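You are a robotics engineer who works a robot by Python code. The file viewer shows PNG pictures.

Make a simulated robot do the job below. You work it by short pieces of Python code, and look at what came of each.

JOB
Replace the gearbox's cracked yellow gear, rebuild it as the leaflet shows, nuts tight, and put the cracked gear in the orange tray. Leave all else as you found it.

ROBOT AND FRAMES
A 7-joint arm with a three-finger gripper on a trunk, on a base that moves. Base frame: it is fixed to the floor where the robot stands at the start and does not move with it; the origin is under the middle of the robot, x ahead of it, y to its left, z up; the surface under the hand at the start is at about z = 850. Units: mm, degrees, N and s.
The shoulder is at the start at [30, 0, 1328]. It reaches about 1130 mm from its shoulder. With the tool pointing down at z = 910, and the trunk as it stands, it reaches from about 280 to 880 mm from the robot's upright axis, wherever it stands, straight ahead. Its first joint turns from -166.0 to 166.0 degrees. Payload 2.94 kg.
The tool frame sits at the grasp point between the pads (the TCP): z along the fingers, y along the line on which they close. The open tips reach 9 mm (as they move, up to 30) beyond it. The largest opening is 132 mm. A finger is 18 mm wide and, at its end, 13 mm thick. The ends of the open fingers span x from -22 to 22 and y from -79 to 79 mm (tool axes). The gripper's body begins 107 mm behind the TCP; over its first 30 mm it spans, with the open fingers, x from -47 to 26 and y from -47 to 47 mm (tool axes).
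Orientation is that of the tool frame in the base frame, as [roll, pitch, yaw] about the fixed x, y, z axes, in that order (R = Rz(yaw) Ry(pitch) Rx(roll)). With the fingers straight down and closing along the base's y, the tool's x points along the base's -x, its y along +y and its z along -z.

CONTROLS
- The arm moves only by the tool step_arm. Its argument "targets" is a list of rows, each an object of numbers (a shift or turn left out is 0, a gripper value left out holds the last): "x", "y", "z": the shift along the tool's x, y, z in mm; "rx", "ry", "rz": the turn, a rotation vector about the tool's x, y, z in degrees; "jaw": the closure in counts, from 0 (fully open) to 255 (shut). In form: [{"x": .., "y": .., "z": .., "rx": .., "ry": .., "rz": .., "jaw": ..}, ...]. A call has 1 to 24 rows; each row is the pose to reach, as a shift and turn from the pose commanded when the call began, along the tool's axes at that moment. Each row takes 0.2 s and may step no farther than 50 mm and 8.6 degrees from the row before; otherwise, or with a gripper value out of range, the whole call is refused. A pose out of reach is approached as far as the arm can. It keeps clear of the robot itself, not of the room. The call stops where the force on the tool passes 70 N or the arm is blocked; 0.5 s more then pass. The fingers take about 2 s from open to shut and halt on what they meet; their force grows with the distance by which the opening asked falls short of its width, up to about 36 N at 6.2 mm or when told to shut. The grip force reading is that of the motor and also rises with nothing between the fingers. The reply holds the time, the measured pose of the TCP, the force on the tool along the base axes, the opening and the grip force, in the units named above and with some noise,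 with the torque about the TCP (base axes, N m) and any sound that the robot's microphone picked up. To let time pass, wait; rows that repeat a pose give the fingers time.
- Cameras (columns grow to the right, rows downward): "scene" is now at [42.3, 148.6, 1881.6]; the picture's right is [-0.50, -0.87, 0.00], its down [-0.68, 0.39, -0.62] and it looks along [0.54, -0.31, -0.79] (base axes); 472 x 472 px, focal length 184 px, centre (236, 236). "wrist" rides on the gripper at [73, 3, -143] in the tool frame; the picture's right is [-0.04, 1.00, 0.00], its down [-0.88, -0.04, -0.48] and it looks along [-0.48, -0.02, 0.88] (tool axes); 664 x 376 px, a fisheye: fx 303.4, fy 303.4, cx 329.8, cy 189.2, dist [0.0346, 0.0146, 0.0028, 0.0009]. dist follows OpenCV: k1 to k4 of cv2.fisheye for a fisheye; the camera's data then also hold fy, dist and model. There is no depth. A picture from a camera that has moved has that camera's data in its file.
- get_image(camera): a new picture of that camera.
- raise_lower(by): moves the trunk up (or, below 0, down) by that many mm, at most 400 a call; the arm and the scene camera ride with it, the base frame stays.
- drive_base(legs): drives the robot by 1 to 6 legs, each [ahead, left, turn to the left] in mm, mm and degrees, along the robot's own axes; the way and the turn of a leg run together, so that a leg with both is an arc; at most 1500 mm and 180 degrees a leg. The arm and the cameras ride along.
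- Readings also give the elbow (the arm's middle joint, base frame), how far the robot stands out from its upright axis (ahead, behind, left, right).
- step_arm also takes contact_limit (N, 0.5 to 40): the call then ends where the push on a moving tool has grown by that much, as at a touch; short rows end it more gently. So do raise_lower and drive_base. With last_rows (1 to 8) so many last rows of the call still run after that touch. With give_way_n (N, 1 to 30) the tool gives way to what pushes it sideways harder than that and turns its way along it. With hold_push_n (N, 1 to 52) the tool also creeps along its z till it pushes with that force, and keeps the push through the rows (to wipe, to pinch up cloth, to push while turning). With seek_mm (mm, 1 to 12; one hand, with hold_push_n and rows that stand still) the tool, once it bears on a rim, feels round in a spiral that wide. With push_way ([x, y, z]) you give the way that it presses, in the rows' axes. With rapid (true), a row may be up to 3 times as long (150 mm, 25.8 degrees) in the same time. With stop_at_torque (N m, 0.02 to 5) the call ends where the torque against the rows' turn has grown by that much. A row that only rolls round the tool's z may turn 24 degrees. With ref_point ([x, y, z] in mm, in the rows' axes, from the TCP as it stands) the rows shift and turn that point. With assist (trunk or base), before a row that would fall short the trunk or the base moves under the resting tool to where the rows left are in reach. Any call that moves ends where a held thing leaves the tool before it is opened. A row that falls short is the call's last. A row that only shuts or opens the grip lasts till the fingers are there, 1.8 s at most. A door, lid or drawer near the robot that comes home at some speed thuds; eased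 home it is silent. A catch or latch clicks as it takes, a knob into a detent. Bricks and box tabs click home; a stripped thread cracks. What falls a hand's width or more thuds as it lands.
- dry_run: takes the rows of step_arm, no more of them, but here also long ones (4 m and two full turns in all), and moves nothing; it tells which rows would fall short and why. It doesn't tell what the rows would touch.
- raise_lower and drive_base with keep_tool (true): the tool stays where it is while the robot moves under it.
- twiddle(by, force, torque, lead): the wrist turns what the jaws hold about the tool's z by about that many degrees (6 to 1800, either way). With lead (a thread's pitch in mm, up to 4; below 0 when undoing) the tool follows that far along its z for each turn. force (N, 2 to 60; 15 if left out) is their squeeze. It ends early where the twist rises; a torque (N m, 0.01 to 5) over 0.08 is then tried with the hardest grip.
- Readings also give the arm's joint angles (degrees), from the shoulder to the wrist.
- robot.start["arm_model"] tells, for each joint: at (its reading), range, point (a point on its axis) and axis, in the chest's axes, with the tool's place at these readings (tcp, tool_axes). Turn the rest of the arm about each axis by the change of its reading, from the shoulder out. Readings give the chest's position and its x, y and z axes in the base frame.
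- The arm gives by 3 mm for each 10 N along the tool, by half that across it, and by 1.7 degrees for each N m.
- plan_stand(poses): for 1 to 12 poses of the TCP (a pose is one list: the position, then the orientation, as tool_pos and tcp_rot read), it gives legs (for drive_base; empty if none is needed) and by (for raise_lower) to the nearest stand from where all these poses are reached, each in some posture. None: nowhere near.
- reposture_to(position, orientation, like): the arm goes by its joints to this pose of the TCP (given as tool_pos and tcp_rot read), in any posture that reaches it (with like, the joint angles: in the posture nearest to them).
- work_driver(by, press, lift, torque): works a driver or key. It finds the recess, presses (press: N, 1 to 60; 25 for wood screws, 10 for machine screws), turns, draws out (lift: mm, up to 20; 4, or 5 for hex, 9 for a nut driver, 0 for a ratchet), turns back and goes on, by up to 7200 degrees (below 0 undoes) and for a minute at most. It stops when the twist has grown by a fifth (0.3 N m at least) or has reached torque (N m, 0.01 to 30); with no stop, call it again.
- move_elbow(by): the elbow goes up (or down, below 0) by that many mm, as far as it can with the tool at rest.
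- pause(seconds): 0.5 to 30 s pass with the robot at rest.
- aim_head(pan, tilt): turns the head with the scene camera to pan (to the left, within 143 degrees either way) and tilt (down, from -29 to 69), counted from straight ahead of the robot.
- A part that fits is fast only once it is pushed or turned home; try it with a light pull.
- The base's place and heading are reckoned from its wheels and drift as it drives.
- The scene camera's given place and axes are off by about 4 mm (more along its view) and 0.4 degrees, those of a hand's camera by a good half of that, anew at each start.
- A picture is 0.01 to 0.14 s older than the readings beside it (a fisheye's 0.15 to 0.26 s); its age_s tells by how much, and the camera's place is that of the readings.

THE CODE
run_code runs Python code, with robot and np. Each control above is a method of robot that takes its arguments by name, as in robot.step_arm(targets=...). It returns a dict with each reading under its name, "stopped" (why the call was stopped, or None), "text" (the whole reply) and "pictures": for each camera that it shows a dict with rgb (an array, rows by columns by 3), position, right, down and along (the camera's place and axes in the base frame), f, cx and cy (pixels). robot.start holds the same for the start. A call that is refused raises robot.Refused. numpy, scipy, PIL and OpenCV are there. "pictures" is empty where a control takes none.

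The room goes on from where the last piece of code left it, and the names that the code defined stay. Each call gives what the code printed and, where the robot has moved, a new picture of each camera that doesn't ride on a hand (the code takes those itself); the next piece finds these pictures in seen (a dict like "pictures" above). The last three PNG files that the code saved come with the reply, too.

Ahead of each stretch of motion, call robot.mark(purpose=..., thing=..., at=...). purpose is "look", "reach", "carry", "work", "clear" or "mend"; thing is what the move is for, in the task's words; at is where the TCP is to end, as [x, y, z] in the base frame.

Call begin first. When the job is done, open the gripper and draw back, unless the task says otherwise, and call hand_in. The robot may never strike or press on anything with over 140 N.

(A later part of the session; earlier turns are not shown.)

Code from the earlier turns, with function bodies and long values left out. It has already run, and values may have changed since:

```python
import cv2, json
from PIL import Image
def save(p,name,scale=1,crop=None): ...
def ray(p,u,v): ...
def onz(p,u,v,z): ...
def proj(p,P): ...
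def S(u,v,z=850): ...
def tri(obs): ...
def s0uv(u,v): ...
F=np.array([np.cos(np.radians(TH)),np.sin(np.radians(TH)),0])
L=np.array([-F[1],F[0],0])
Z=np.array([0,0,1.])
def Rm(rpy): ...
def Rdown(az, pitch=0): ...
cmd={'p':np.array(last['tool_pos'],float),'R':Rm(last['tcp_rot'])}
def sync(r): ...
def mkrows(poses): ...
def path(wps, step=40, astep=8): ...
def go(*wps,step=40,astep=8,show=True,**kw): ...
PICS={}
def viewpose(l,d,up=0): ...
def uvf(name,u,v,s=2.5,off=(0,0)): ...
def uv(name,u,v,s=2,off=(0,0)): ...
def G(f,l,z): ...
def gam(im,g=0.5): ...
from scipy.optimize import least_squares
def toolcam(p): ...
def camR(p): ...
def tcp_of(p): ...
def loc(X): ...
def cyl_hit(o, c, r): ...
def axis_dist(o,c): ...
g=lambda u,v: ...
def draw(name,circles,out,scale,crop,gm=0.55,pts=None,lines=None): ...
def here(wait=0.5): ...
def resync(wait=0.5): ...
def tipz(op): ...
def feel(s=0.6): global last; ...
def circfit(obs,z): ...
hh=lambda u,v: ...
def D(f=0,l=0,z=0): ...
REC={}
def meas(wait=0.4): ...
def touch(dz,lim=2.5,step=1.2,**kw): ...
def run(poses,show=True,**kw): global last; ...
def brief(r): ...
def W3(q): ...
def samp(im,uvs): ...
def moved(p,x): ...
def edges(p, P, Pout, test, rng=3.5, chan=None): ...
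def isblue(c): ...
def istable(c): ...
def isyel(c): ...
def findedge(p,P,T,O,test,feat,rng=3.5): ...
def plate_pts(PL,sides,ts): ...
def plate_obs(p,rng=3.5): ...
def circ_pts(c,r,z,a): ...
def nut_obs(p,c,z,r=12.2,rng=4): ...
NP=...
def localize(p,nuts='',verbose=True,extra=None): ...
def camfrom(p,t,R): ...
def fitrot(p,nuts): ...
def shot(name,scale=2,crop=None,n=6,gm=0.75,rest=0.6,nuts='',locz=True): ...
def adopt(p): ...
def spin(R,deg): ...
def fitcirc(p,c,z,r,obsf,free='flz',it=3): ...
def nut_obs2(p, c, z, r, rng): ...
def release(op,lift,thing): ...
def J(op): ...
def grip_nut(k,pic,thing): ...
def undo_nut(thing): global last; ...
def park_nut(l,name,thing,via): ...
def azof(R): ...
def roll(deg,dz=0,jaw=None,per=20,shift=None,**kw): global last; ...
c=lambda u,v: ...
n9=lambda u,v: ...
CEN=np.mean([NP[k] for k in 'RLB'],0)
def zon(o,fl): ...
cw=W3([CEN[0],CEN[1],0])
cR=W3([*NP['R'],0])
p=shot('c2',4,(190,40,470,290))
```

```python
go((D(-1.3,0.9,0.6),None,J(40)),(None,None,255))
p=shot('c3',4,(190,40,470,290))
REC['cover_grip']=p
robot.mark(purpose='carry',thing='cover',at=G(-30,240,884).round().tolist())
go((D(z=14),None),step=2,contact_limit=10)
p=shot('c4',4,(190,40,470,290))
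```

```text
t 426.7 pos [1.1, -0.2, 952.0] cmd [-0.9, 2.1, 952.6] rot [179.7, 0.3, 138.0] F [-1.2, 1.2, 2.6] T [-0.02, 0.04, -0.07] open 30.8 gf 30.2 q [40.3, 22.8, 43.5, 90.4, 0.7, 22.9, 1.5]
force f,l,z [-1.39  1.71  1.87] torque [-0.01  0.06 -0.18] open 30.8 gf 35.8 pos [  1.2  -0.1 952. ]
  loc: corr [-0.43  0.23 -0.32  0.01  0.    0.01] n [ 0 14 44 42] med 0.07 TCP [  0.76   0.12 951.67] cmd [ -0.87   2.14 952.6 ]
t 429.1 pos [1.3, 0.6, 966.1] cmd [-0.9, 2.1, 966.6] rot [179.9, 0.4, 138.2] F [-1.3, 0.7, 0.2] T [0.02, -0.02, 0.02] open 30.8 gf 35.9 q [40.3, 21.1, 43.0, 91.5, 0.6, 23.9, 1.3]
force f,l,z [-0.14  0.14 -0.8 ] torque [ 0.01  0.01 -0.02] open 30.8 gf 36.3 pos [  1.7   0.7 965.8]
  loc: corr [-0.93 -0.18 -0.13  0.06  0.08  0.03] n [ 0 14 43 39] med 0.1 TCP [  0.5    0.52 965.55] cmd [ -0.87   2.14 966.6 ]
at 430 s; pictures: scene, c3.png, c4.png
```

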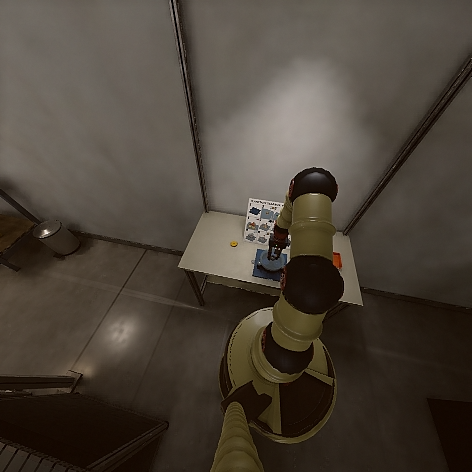

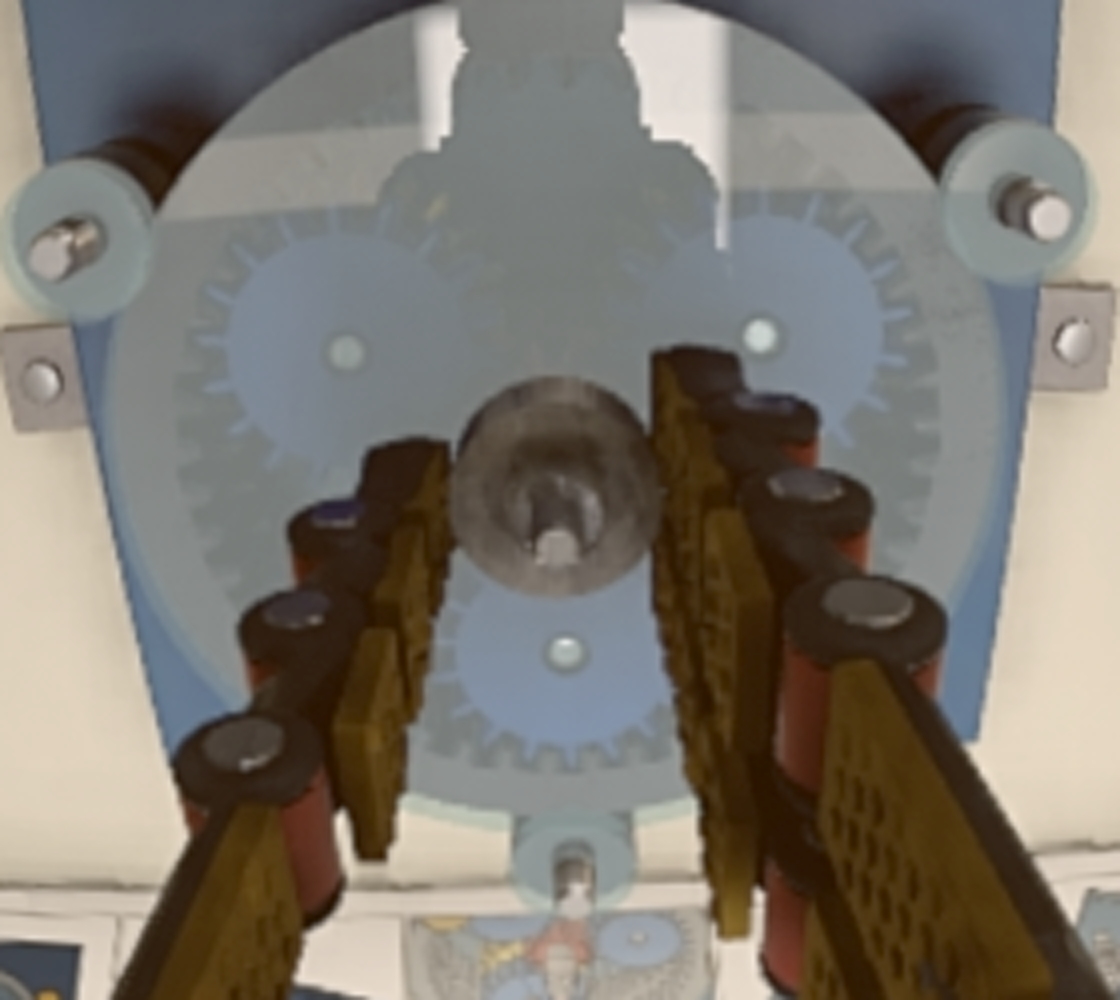

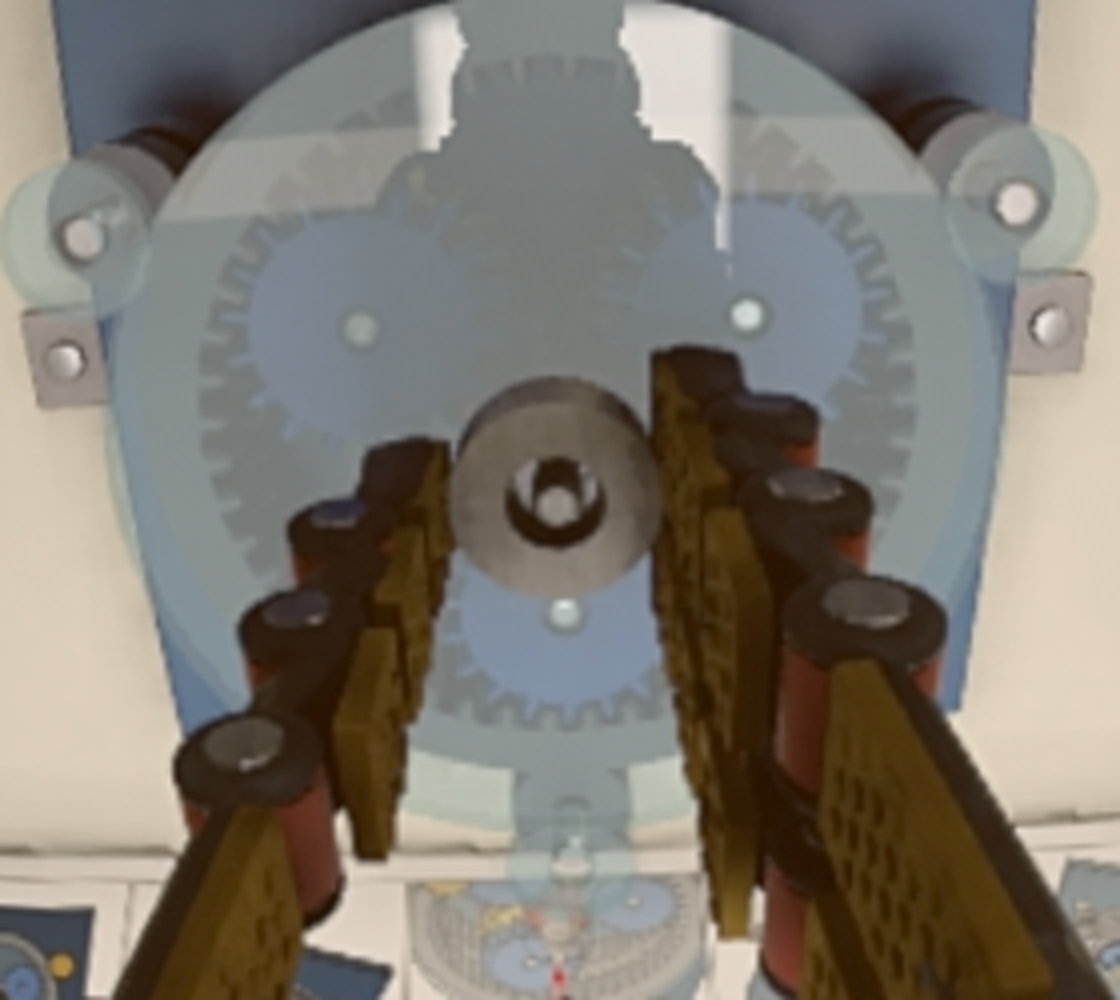

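```python
go((D(z=18),None,None,6),(D(z=36),None,None,18),(G(-20,110,1002),None),(G(-35,205,975),None),(G(-35,225,925),None),(G(-35,225,895),None,None,15),step=35)
touch(14)
REC['cover_table']=(cmd['p'].copy(),cmd['R'].copy())
p=shot('c5',2)
```

```text
t 433.9 pos [-33.0, 221.6, 892.9] cmd [-35.0, 225.0, 895.0] rot [-179.9, 0.1, 138.2] F [0.3, 0.9, -1.8] T [-0.01, -0.01, 0.0] open 30.8 gf 36.4 q [15.7, 31.4, 43.7, 83.7, -0.1, 20.9, 26.5]
t 436.3 pos [-33.5, 223.5, 886.1] cmd [-35.0, 225.0, 886.1] rot [180.0, 0.1, 138.2] F [0.3, -0.2, -0.2] T [0.01, -0.01, -0.01] open 30.8 gf 35.7 q [15.6, 32.3, 43.8, 83.0, 0.1, 20.5, 26.5]
  >> stopped in row 9: the force on the tool changed by as much as was asked; the commanded pose now lies on the row's line, as far along as the tool got
force f,l,z [ 0.01  0.32 -0.9 ] torque [ 0.04  0.03 -0.01] open 30.8 gf 35.8 pos [-33.5 223.5 886.1]
  loc: corr [ 1.02 -0.01  1.45 -0.04 -0.    0.02] n [31  0  0  0] med 0.07 TCP [-32.41 223.41 887.59] cmd [-35.  225.  886.1]
at 437 s; pictures: scene, c5.png
```

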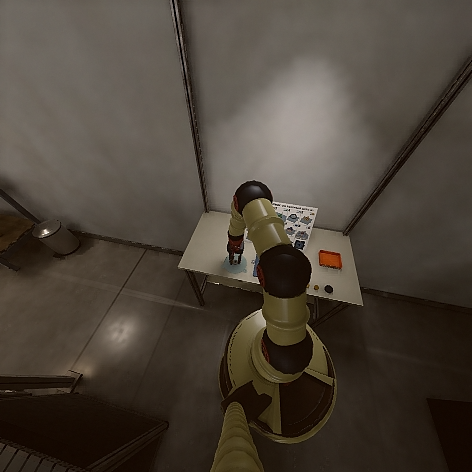

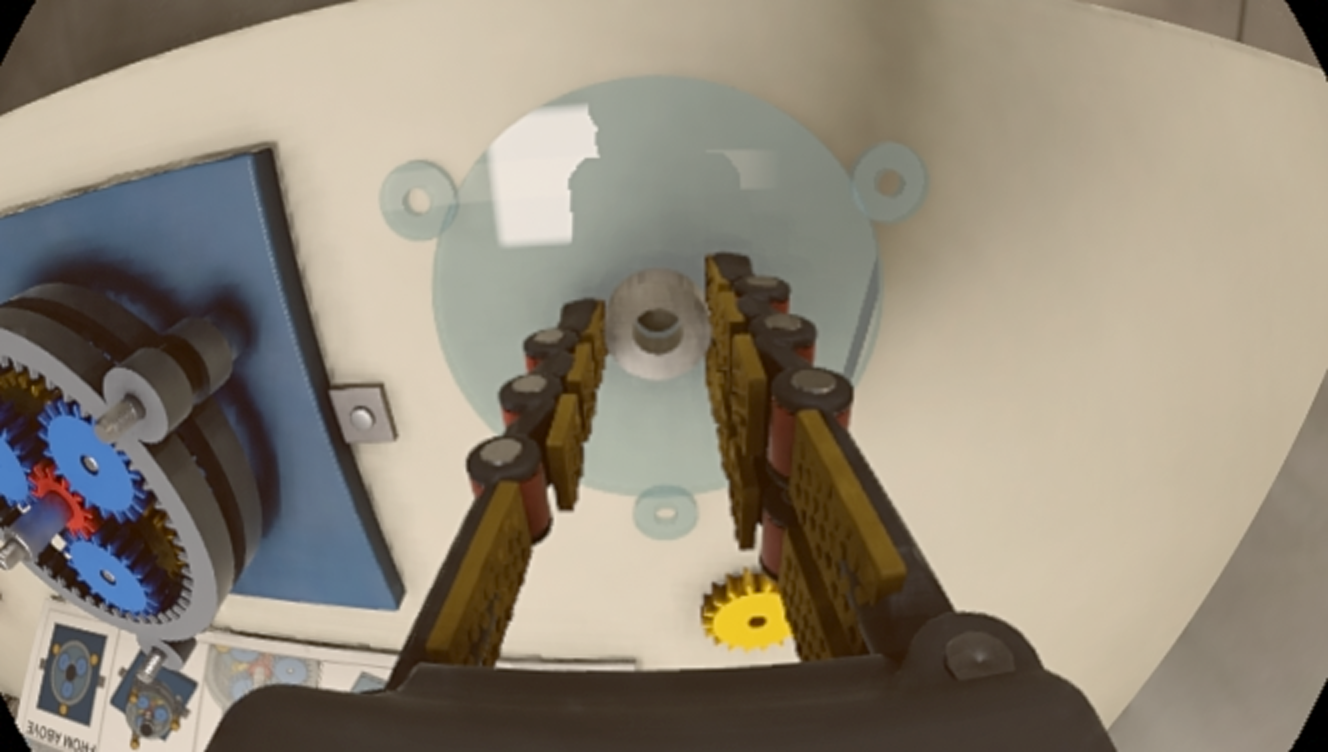

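```python
save(gam(PICS['c5']['rgb'],0.6),'c5c.png',7,(0,130,150,350))
release(48,35,'cover')
robot.mark(purpose='reach',thing='red sun gear',at=G(*CEN,949).round().tolist())
go((G(-20,150,975),None),(G(0,60,995),None),(G(8,5,992),None,None,25),(G(8,1.5,982),None,None,6))
p=shot('s1',2,n=12)
save(gam(p['rgb'],0.55),'s1c.png',6,(210,20,450,250))
```

```text
t 441.7 pos [8.5, -0.2, 982.4] cmd [8.0, 1.5, 982.0] rot [180.0, 0.0, 138.2] F [-0.1, -0.5, 0.4] T [-0.01, 0.0, 0.02] open 48.2 gf 0.0 q [40.2, 20.6, 41.7, 91.0, 0.1, 26.5, 1.9]
force f,l,z [ 0.04  0.21 -0.36] torque [-0.01  0.04 -0.01] open 48.2 gf 0.0 pos [  8.6  -0.1 982.4]
  loc: corr [ 0.36  0.13 -0.34 -0.01 -0.01  0.05] n [ 3  1 38 39] med 0.1 TCP [  8.97   0.08 982.08] cmd [  8.    1.5 982. ]
at 442 s; pictures: scene, c5c.png, s1.png, s1c.png
```

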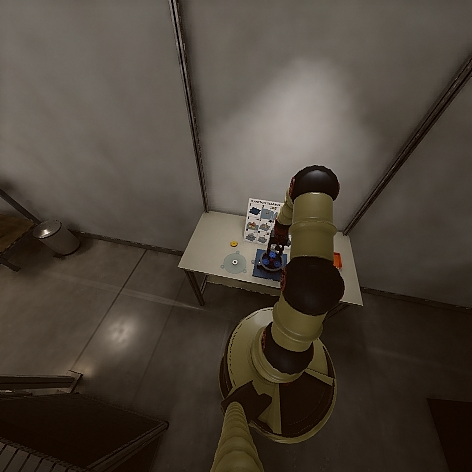

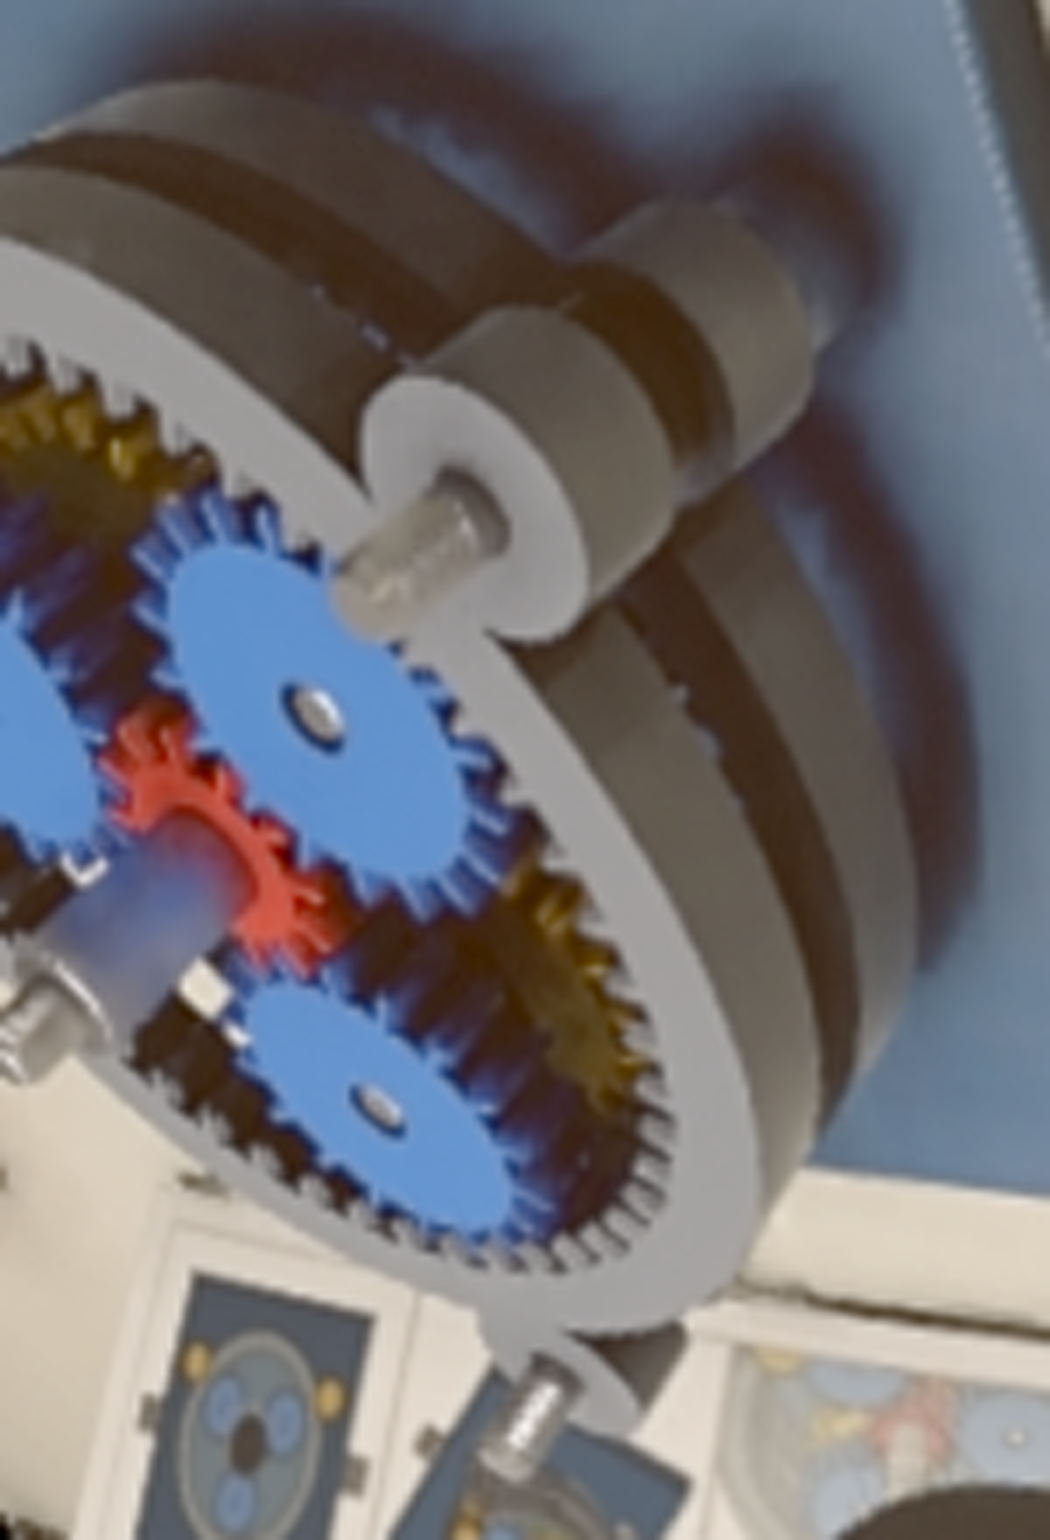

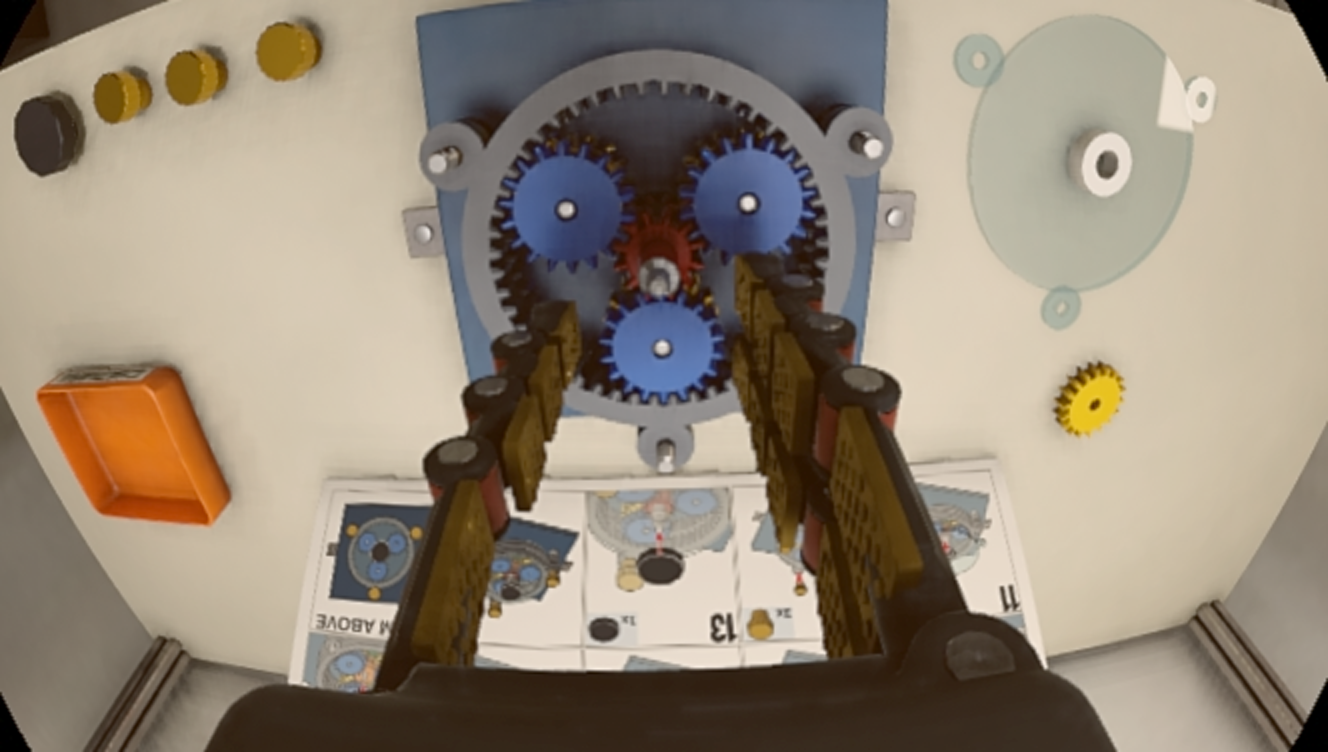

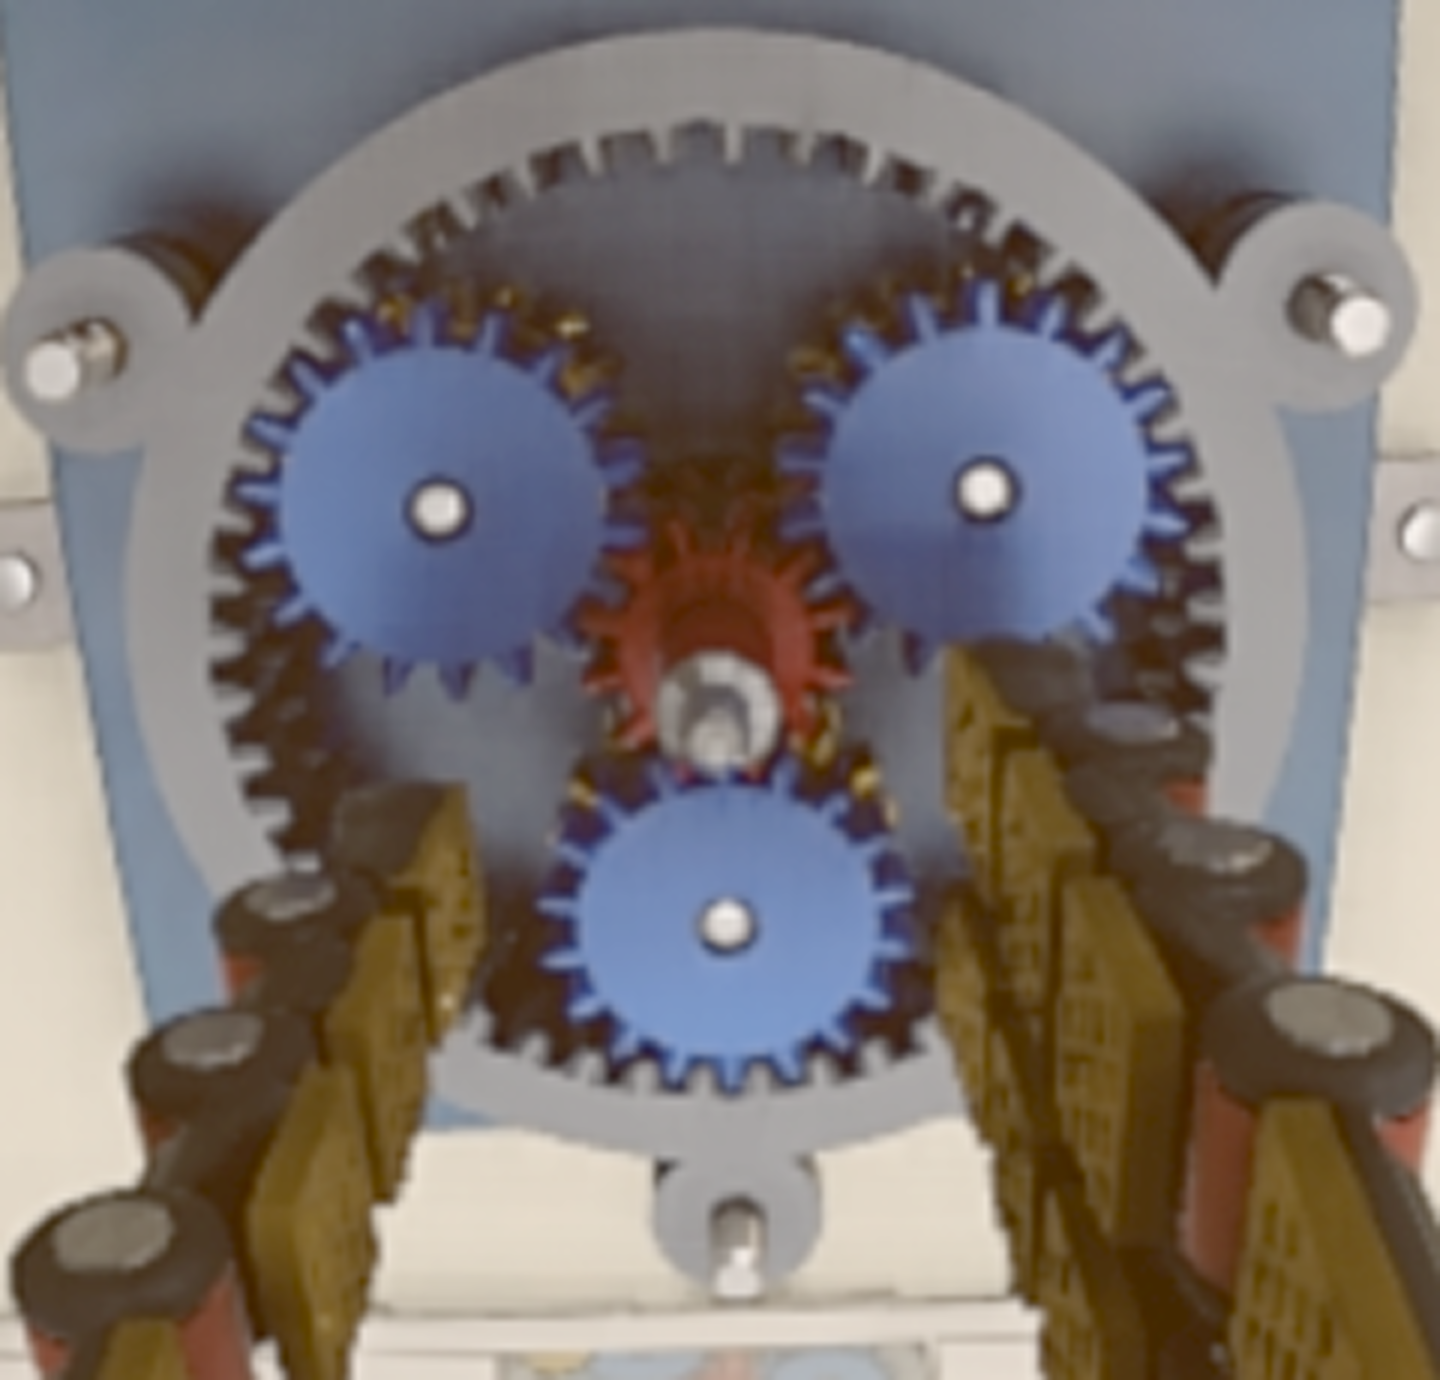

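```python
def rect(p,z,c=(0,0),half=80,s=8,gm=0.55):
    # top view, forward up, left to the left
    n=int(2*half*s); g=(np.arange(n)+.5)/s-half
    ff=c[0]-g[:,None]+0*g[None]; ll=c[1]-g[None]+0*g[:,None]
    U=proj(p,W3(np.stack([ff,ll,ff*0+z],-1))).astype(np.float32)
    return cv2.remap(gam(p['rgb'],gm),U[...,0],U[...,1],cv2.INTER_CUBIC)
def top(name,z,out,c=None,half=80,s=8,circles=(),polys=(),gm=0.55):
    c=CEN if c is None else c; p=PICS[name] if isinstance(name,str) else name
    im=rect(p,z,c,half,s,gm)
    px=lambda f,l:(int(round(((c[1]-l)+half)*s-.5)),int(round(((c[0]-f)+half)*s-.5)))
    for cc,r in circles:
        for a in np.linspace(0,2*np.pi,max(12,int(r*3)),endpoint=False): cv2.circle(im,px(cc[0]+r*np.cos(a),cc[1]+r*np.sin(a)),1,(0,255,0),-1)
    for P in polys: cv2.polylines(im,[np.array([px(*q) for q in P])],True,(255,0,255),1)
    if out: Image.fromarray(im).save(out)
    return im
s1=lambda u,v: uv('s1',u,v,6,(210,20))
BP={k:loc(onz(*s1(*a),914))[:2] for k,a in dict(R=(439,508),L=(985,490),B=(727,924)).items()}
print(BP,{k:(np.linalg.norm(v-CEN).round(2),np.degrees(np.arctan2(*(v-CEN)[::-1])).round(1)) for k,v in BP.items()})
top('s1',914.5,'d.png',circles=[(CEN,57.5),(CEN,63.1),(CEN,72),(CEN,17.5)]+[(v,r) for v in BP.values() for r in (3,19.4,25)])
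```

```text
{'R': array([-18.7544579 , -30.59946816]), 'L': array([-18.13937662,  33.51411956]), 'B': array([37.21012969,  1.0059798 ])} {'R': (np.float64(37.43), np.float64(-120.8)), 'L': (np.float64(36.98), np.float64(120.1)), 'B': (np.float64(36.79), np.float64(-0.8))}
at 442 s; pictures: d.png
```

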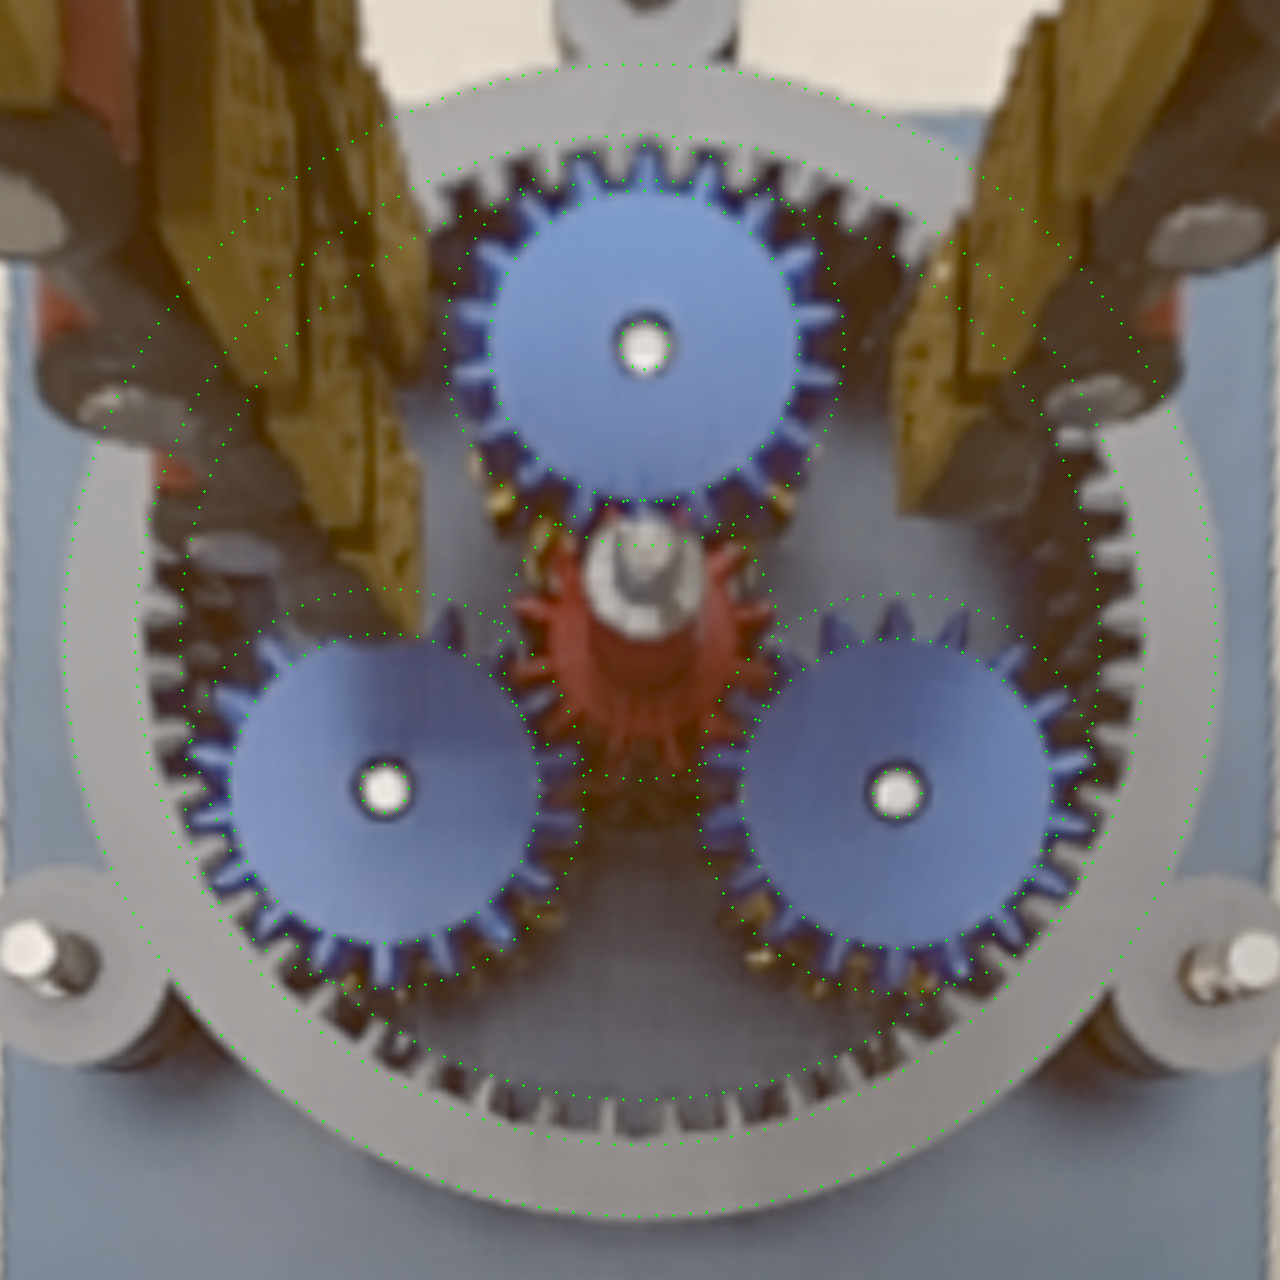

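```python
adopt(PICS['s1']); cmd['p']+=-0.5*F+0.7*L
go((G(CEN[0],CEN[1]-0.6,968),None,J(34)),(G(CEN[0],CEN[1]-0.6,950.5),None,J(30)),step=7)
p=shot('s2',4,(190,40,470,290),gm=0.6)
```

```text
t 443.9 pos [1.0, 1.2, 949.1] cmd [0.4, 0.9, 950.5] rot [179.9, 0.3, 138.1] F [0.8, -0.5, 0.9] T [0.04, 0.01, -0.01] open 30.6 gf 0.1 q [40.2, 22.9, 43.6, 90.5, 0.3, 22.6, 1.7]
force f,l,z [-0.17  0.08 -0.08] torque [-0.01  0.   -0.02] open 30.6 gf 0.0 pos [  0.8   1.2 949.3]
  loc: corr [-0.91 -0.66  0.48 -0.02  0.    0.13] n [ 0 12 44 43] med 0.07 TCP [ -0.09   0.71 949.79] cmd [  0.43   0.94 950.5 ]
at 444 s; pictures: scene, s2.png
```

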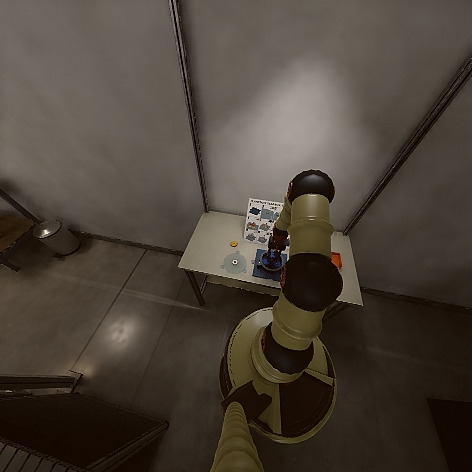

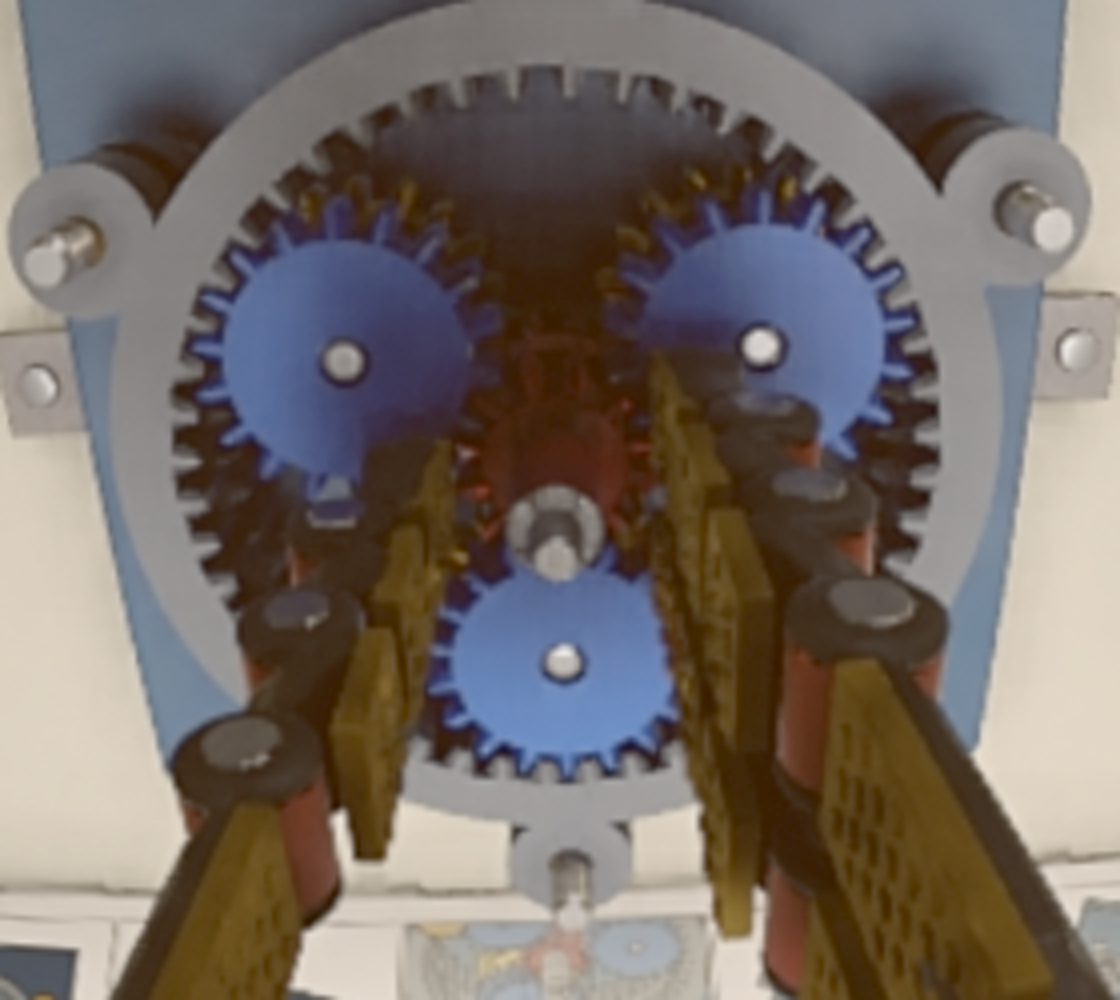

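```python
go((None,None,255))
p=shot('s3',4,(190,40,470,290),gm=0.6)
robot.mark(purpose='carry',thing='red sun gear',at=G(-90,-410,898).round().tolist())
go((D(z=16),None),step=2,contact_limit=10)
go((D(z=24),None),step=8,show=False)
p=shot('s4',4,(190,20,470,290),gm=0.6)
```

```text
t 445.6 pos [0.2, 1.0, 948.8] cmd [0.4, 0.9, 950.5] rot [179.9, 0.2, 138.1] F [0.6, 0.1, -0.9] T [-0.02, 0.01, 0.01] open 12.9 gf 35.1 q [40.1, 22.9, 43.6, 90.5, 0.3, 22.6, 1.8]
  >> mean force: [-0.32, -0.2, 0.07]
force f,l,z [-0.08  0.08  0.22] torque [0.01 0.01 0.03] open 12.9 gf 35.2 pos [  0.3   0.9 948.8]
  loc: corr [-0.53 -0.02  0.27 -0.05 -0.    0.15] n [14 15 44 43] med 0.1 TCP [ -0.18   0.99 949.12] cmd [  0.43   0.94 950.5 ]
t 448.2 pos [0.8, 0.8, 966.5] cmd [0.4, 0.9, 966.5] rot [179.9, 0.2, 138.1] F [0.4, 1.2, -0.6] T [-0.02, 0.01, -0.02] open 12.9 gf 36.3 q [40.2, 21.2, 42.9, 91.4, 0.3, 24.1, 1.7]
force f,l,z [-0.1   0.08 -0.36] torque [ 0.    0.01 -0.02] open 12.9 gf 36.0 pos [ -0.8   2.1 990.6]
  loc: corr [-0.17 -1.82 -0.25 -0.03  0.01  0.11] n [16 42 45 45] med 0.08 TCP [ -0.94   0.34 990.37] cmd [  0.43   0.94 990.5 ]
at 450 s; pictures: scene, s3.png, s4.png
```

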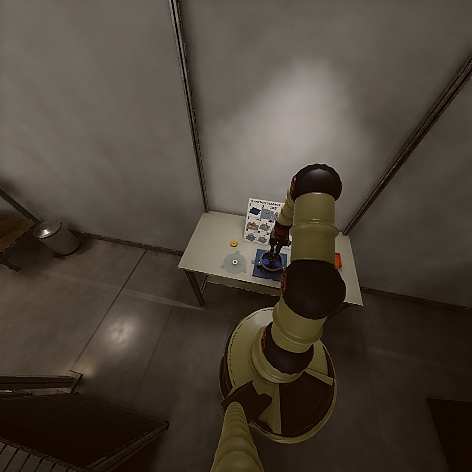

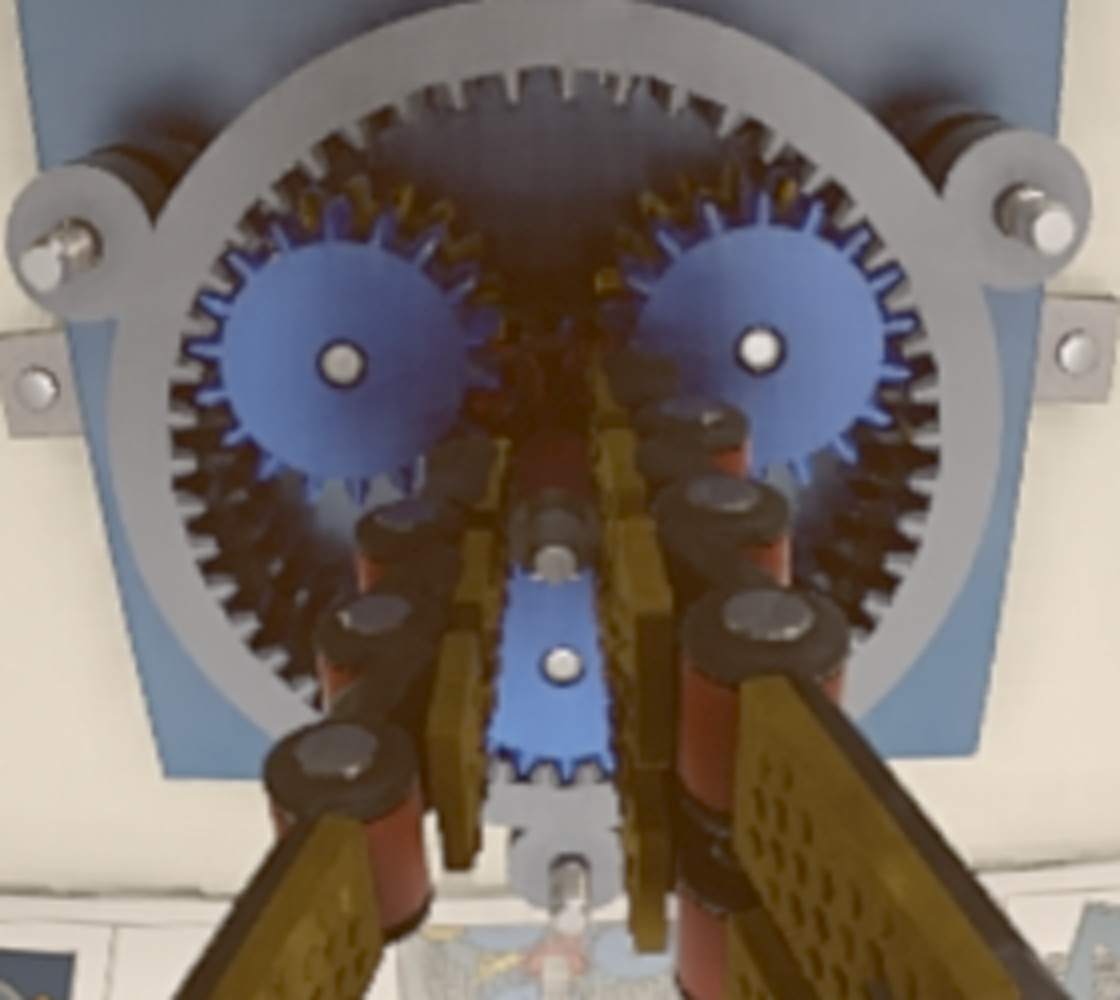

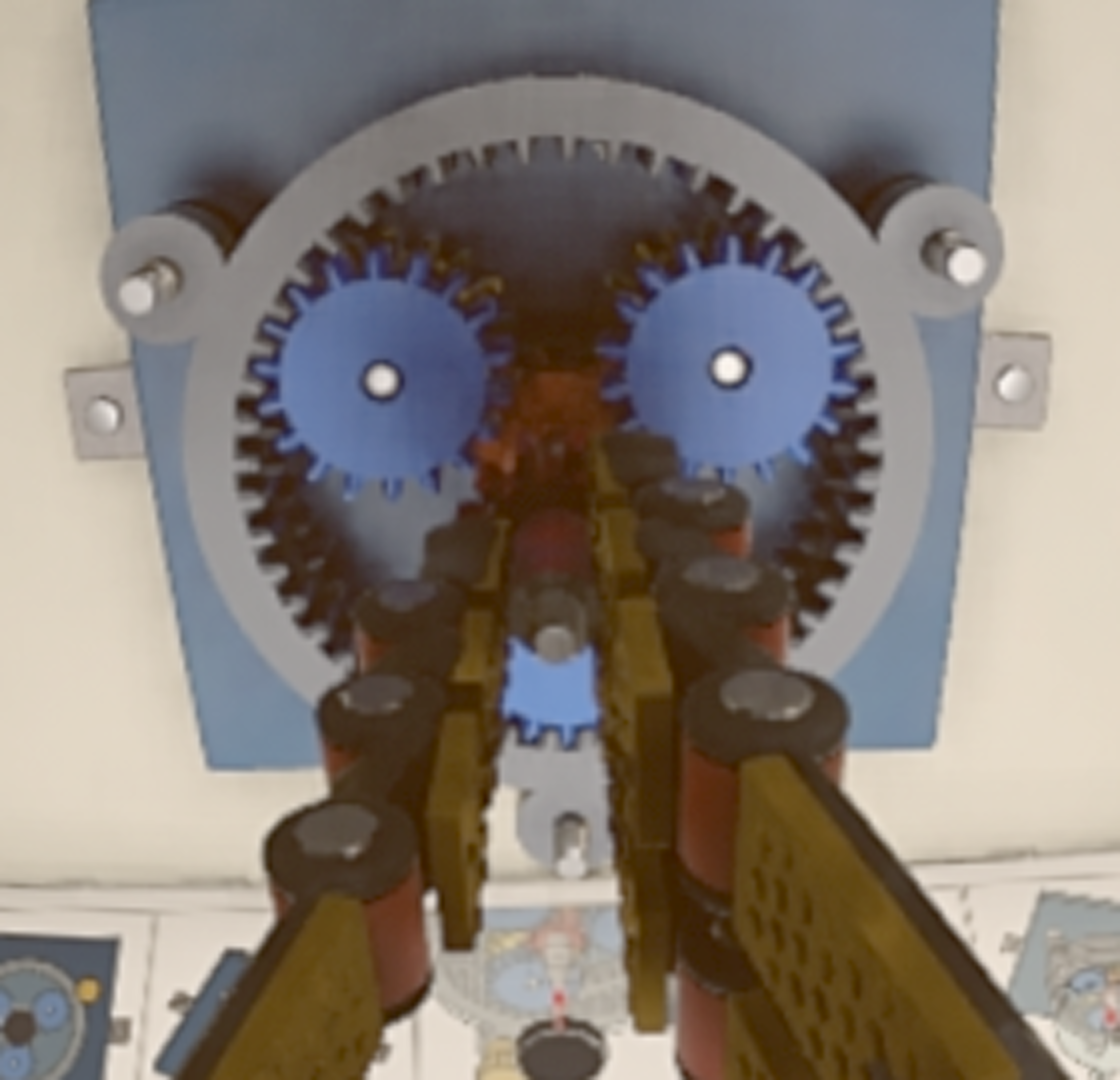

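```python
REC['sun_grip']=PICS['s3']
go((G(-15,-110,1000),None),(G(-70,-350,965),None),(G(-88,-408,935),None),(G(-88,-408,905),None,None,15),step=40)
touch(14)
REC['sun_table']=(cmd['p'].copy(),cmd['R'].copy())
p=shot('s5',2,locz=False)
save(gam(p['rgb'],0.7),'s5c.png',8,(240,100,420,260))
```

```text
t 453.0 pos [-83.6, -409.9, 907.9] cmd [-88.0, -408.0, 905.0] rot [180.0, 0.2, 138.1] F [0.4, -0.0, -0.1] T [-0.0, -0.03, 0.01] open 12.9 gf 35.7 q [84.7, 34.5, 40.4, 78.8, 0.5, 26.0, -42.9]
t 455.3 pos [-87.0, -407.9, 897.4] cmd [-88.0, -408.0, 897.4] rot [180.0, 0.2, 138.1] F [-1.1, -0.2, 1.1] T [-0.01, -0.01, 0.03] open 12.9 gf 35.7 q [84.8, 35.4, 40.8, 78.4, 0.5, 25.1, -43.0]
  >> stopped in row 9: the force on the tool changed by as much as was asked; the commanded pose now lies on the row's line, as far along as the tool got
force f,l,z [-0.26  0.18  0.49] torque [-0.03  0.   -0.01] open 12.9 gf 35.8 pos [ -87.  -407.9  897.4]
at 456 s; pictures: scene, s5.png, s5c.png
```

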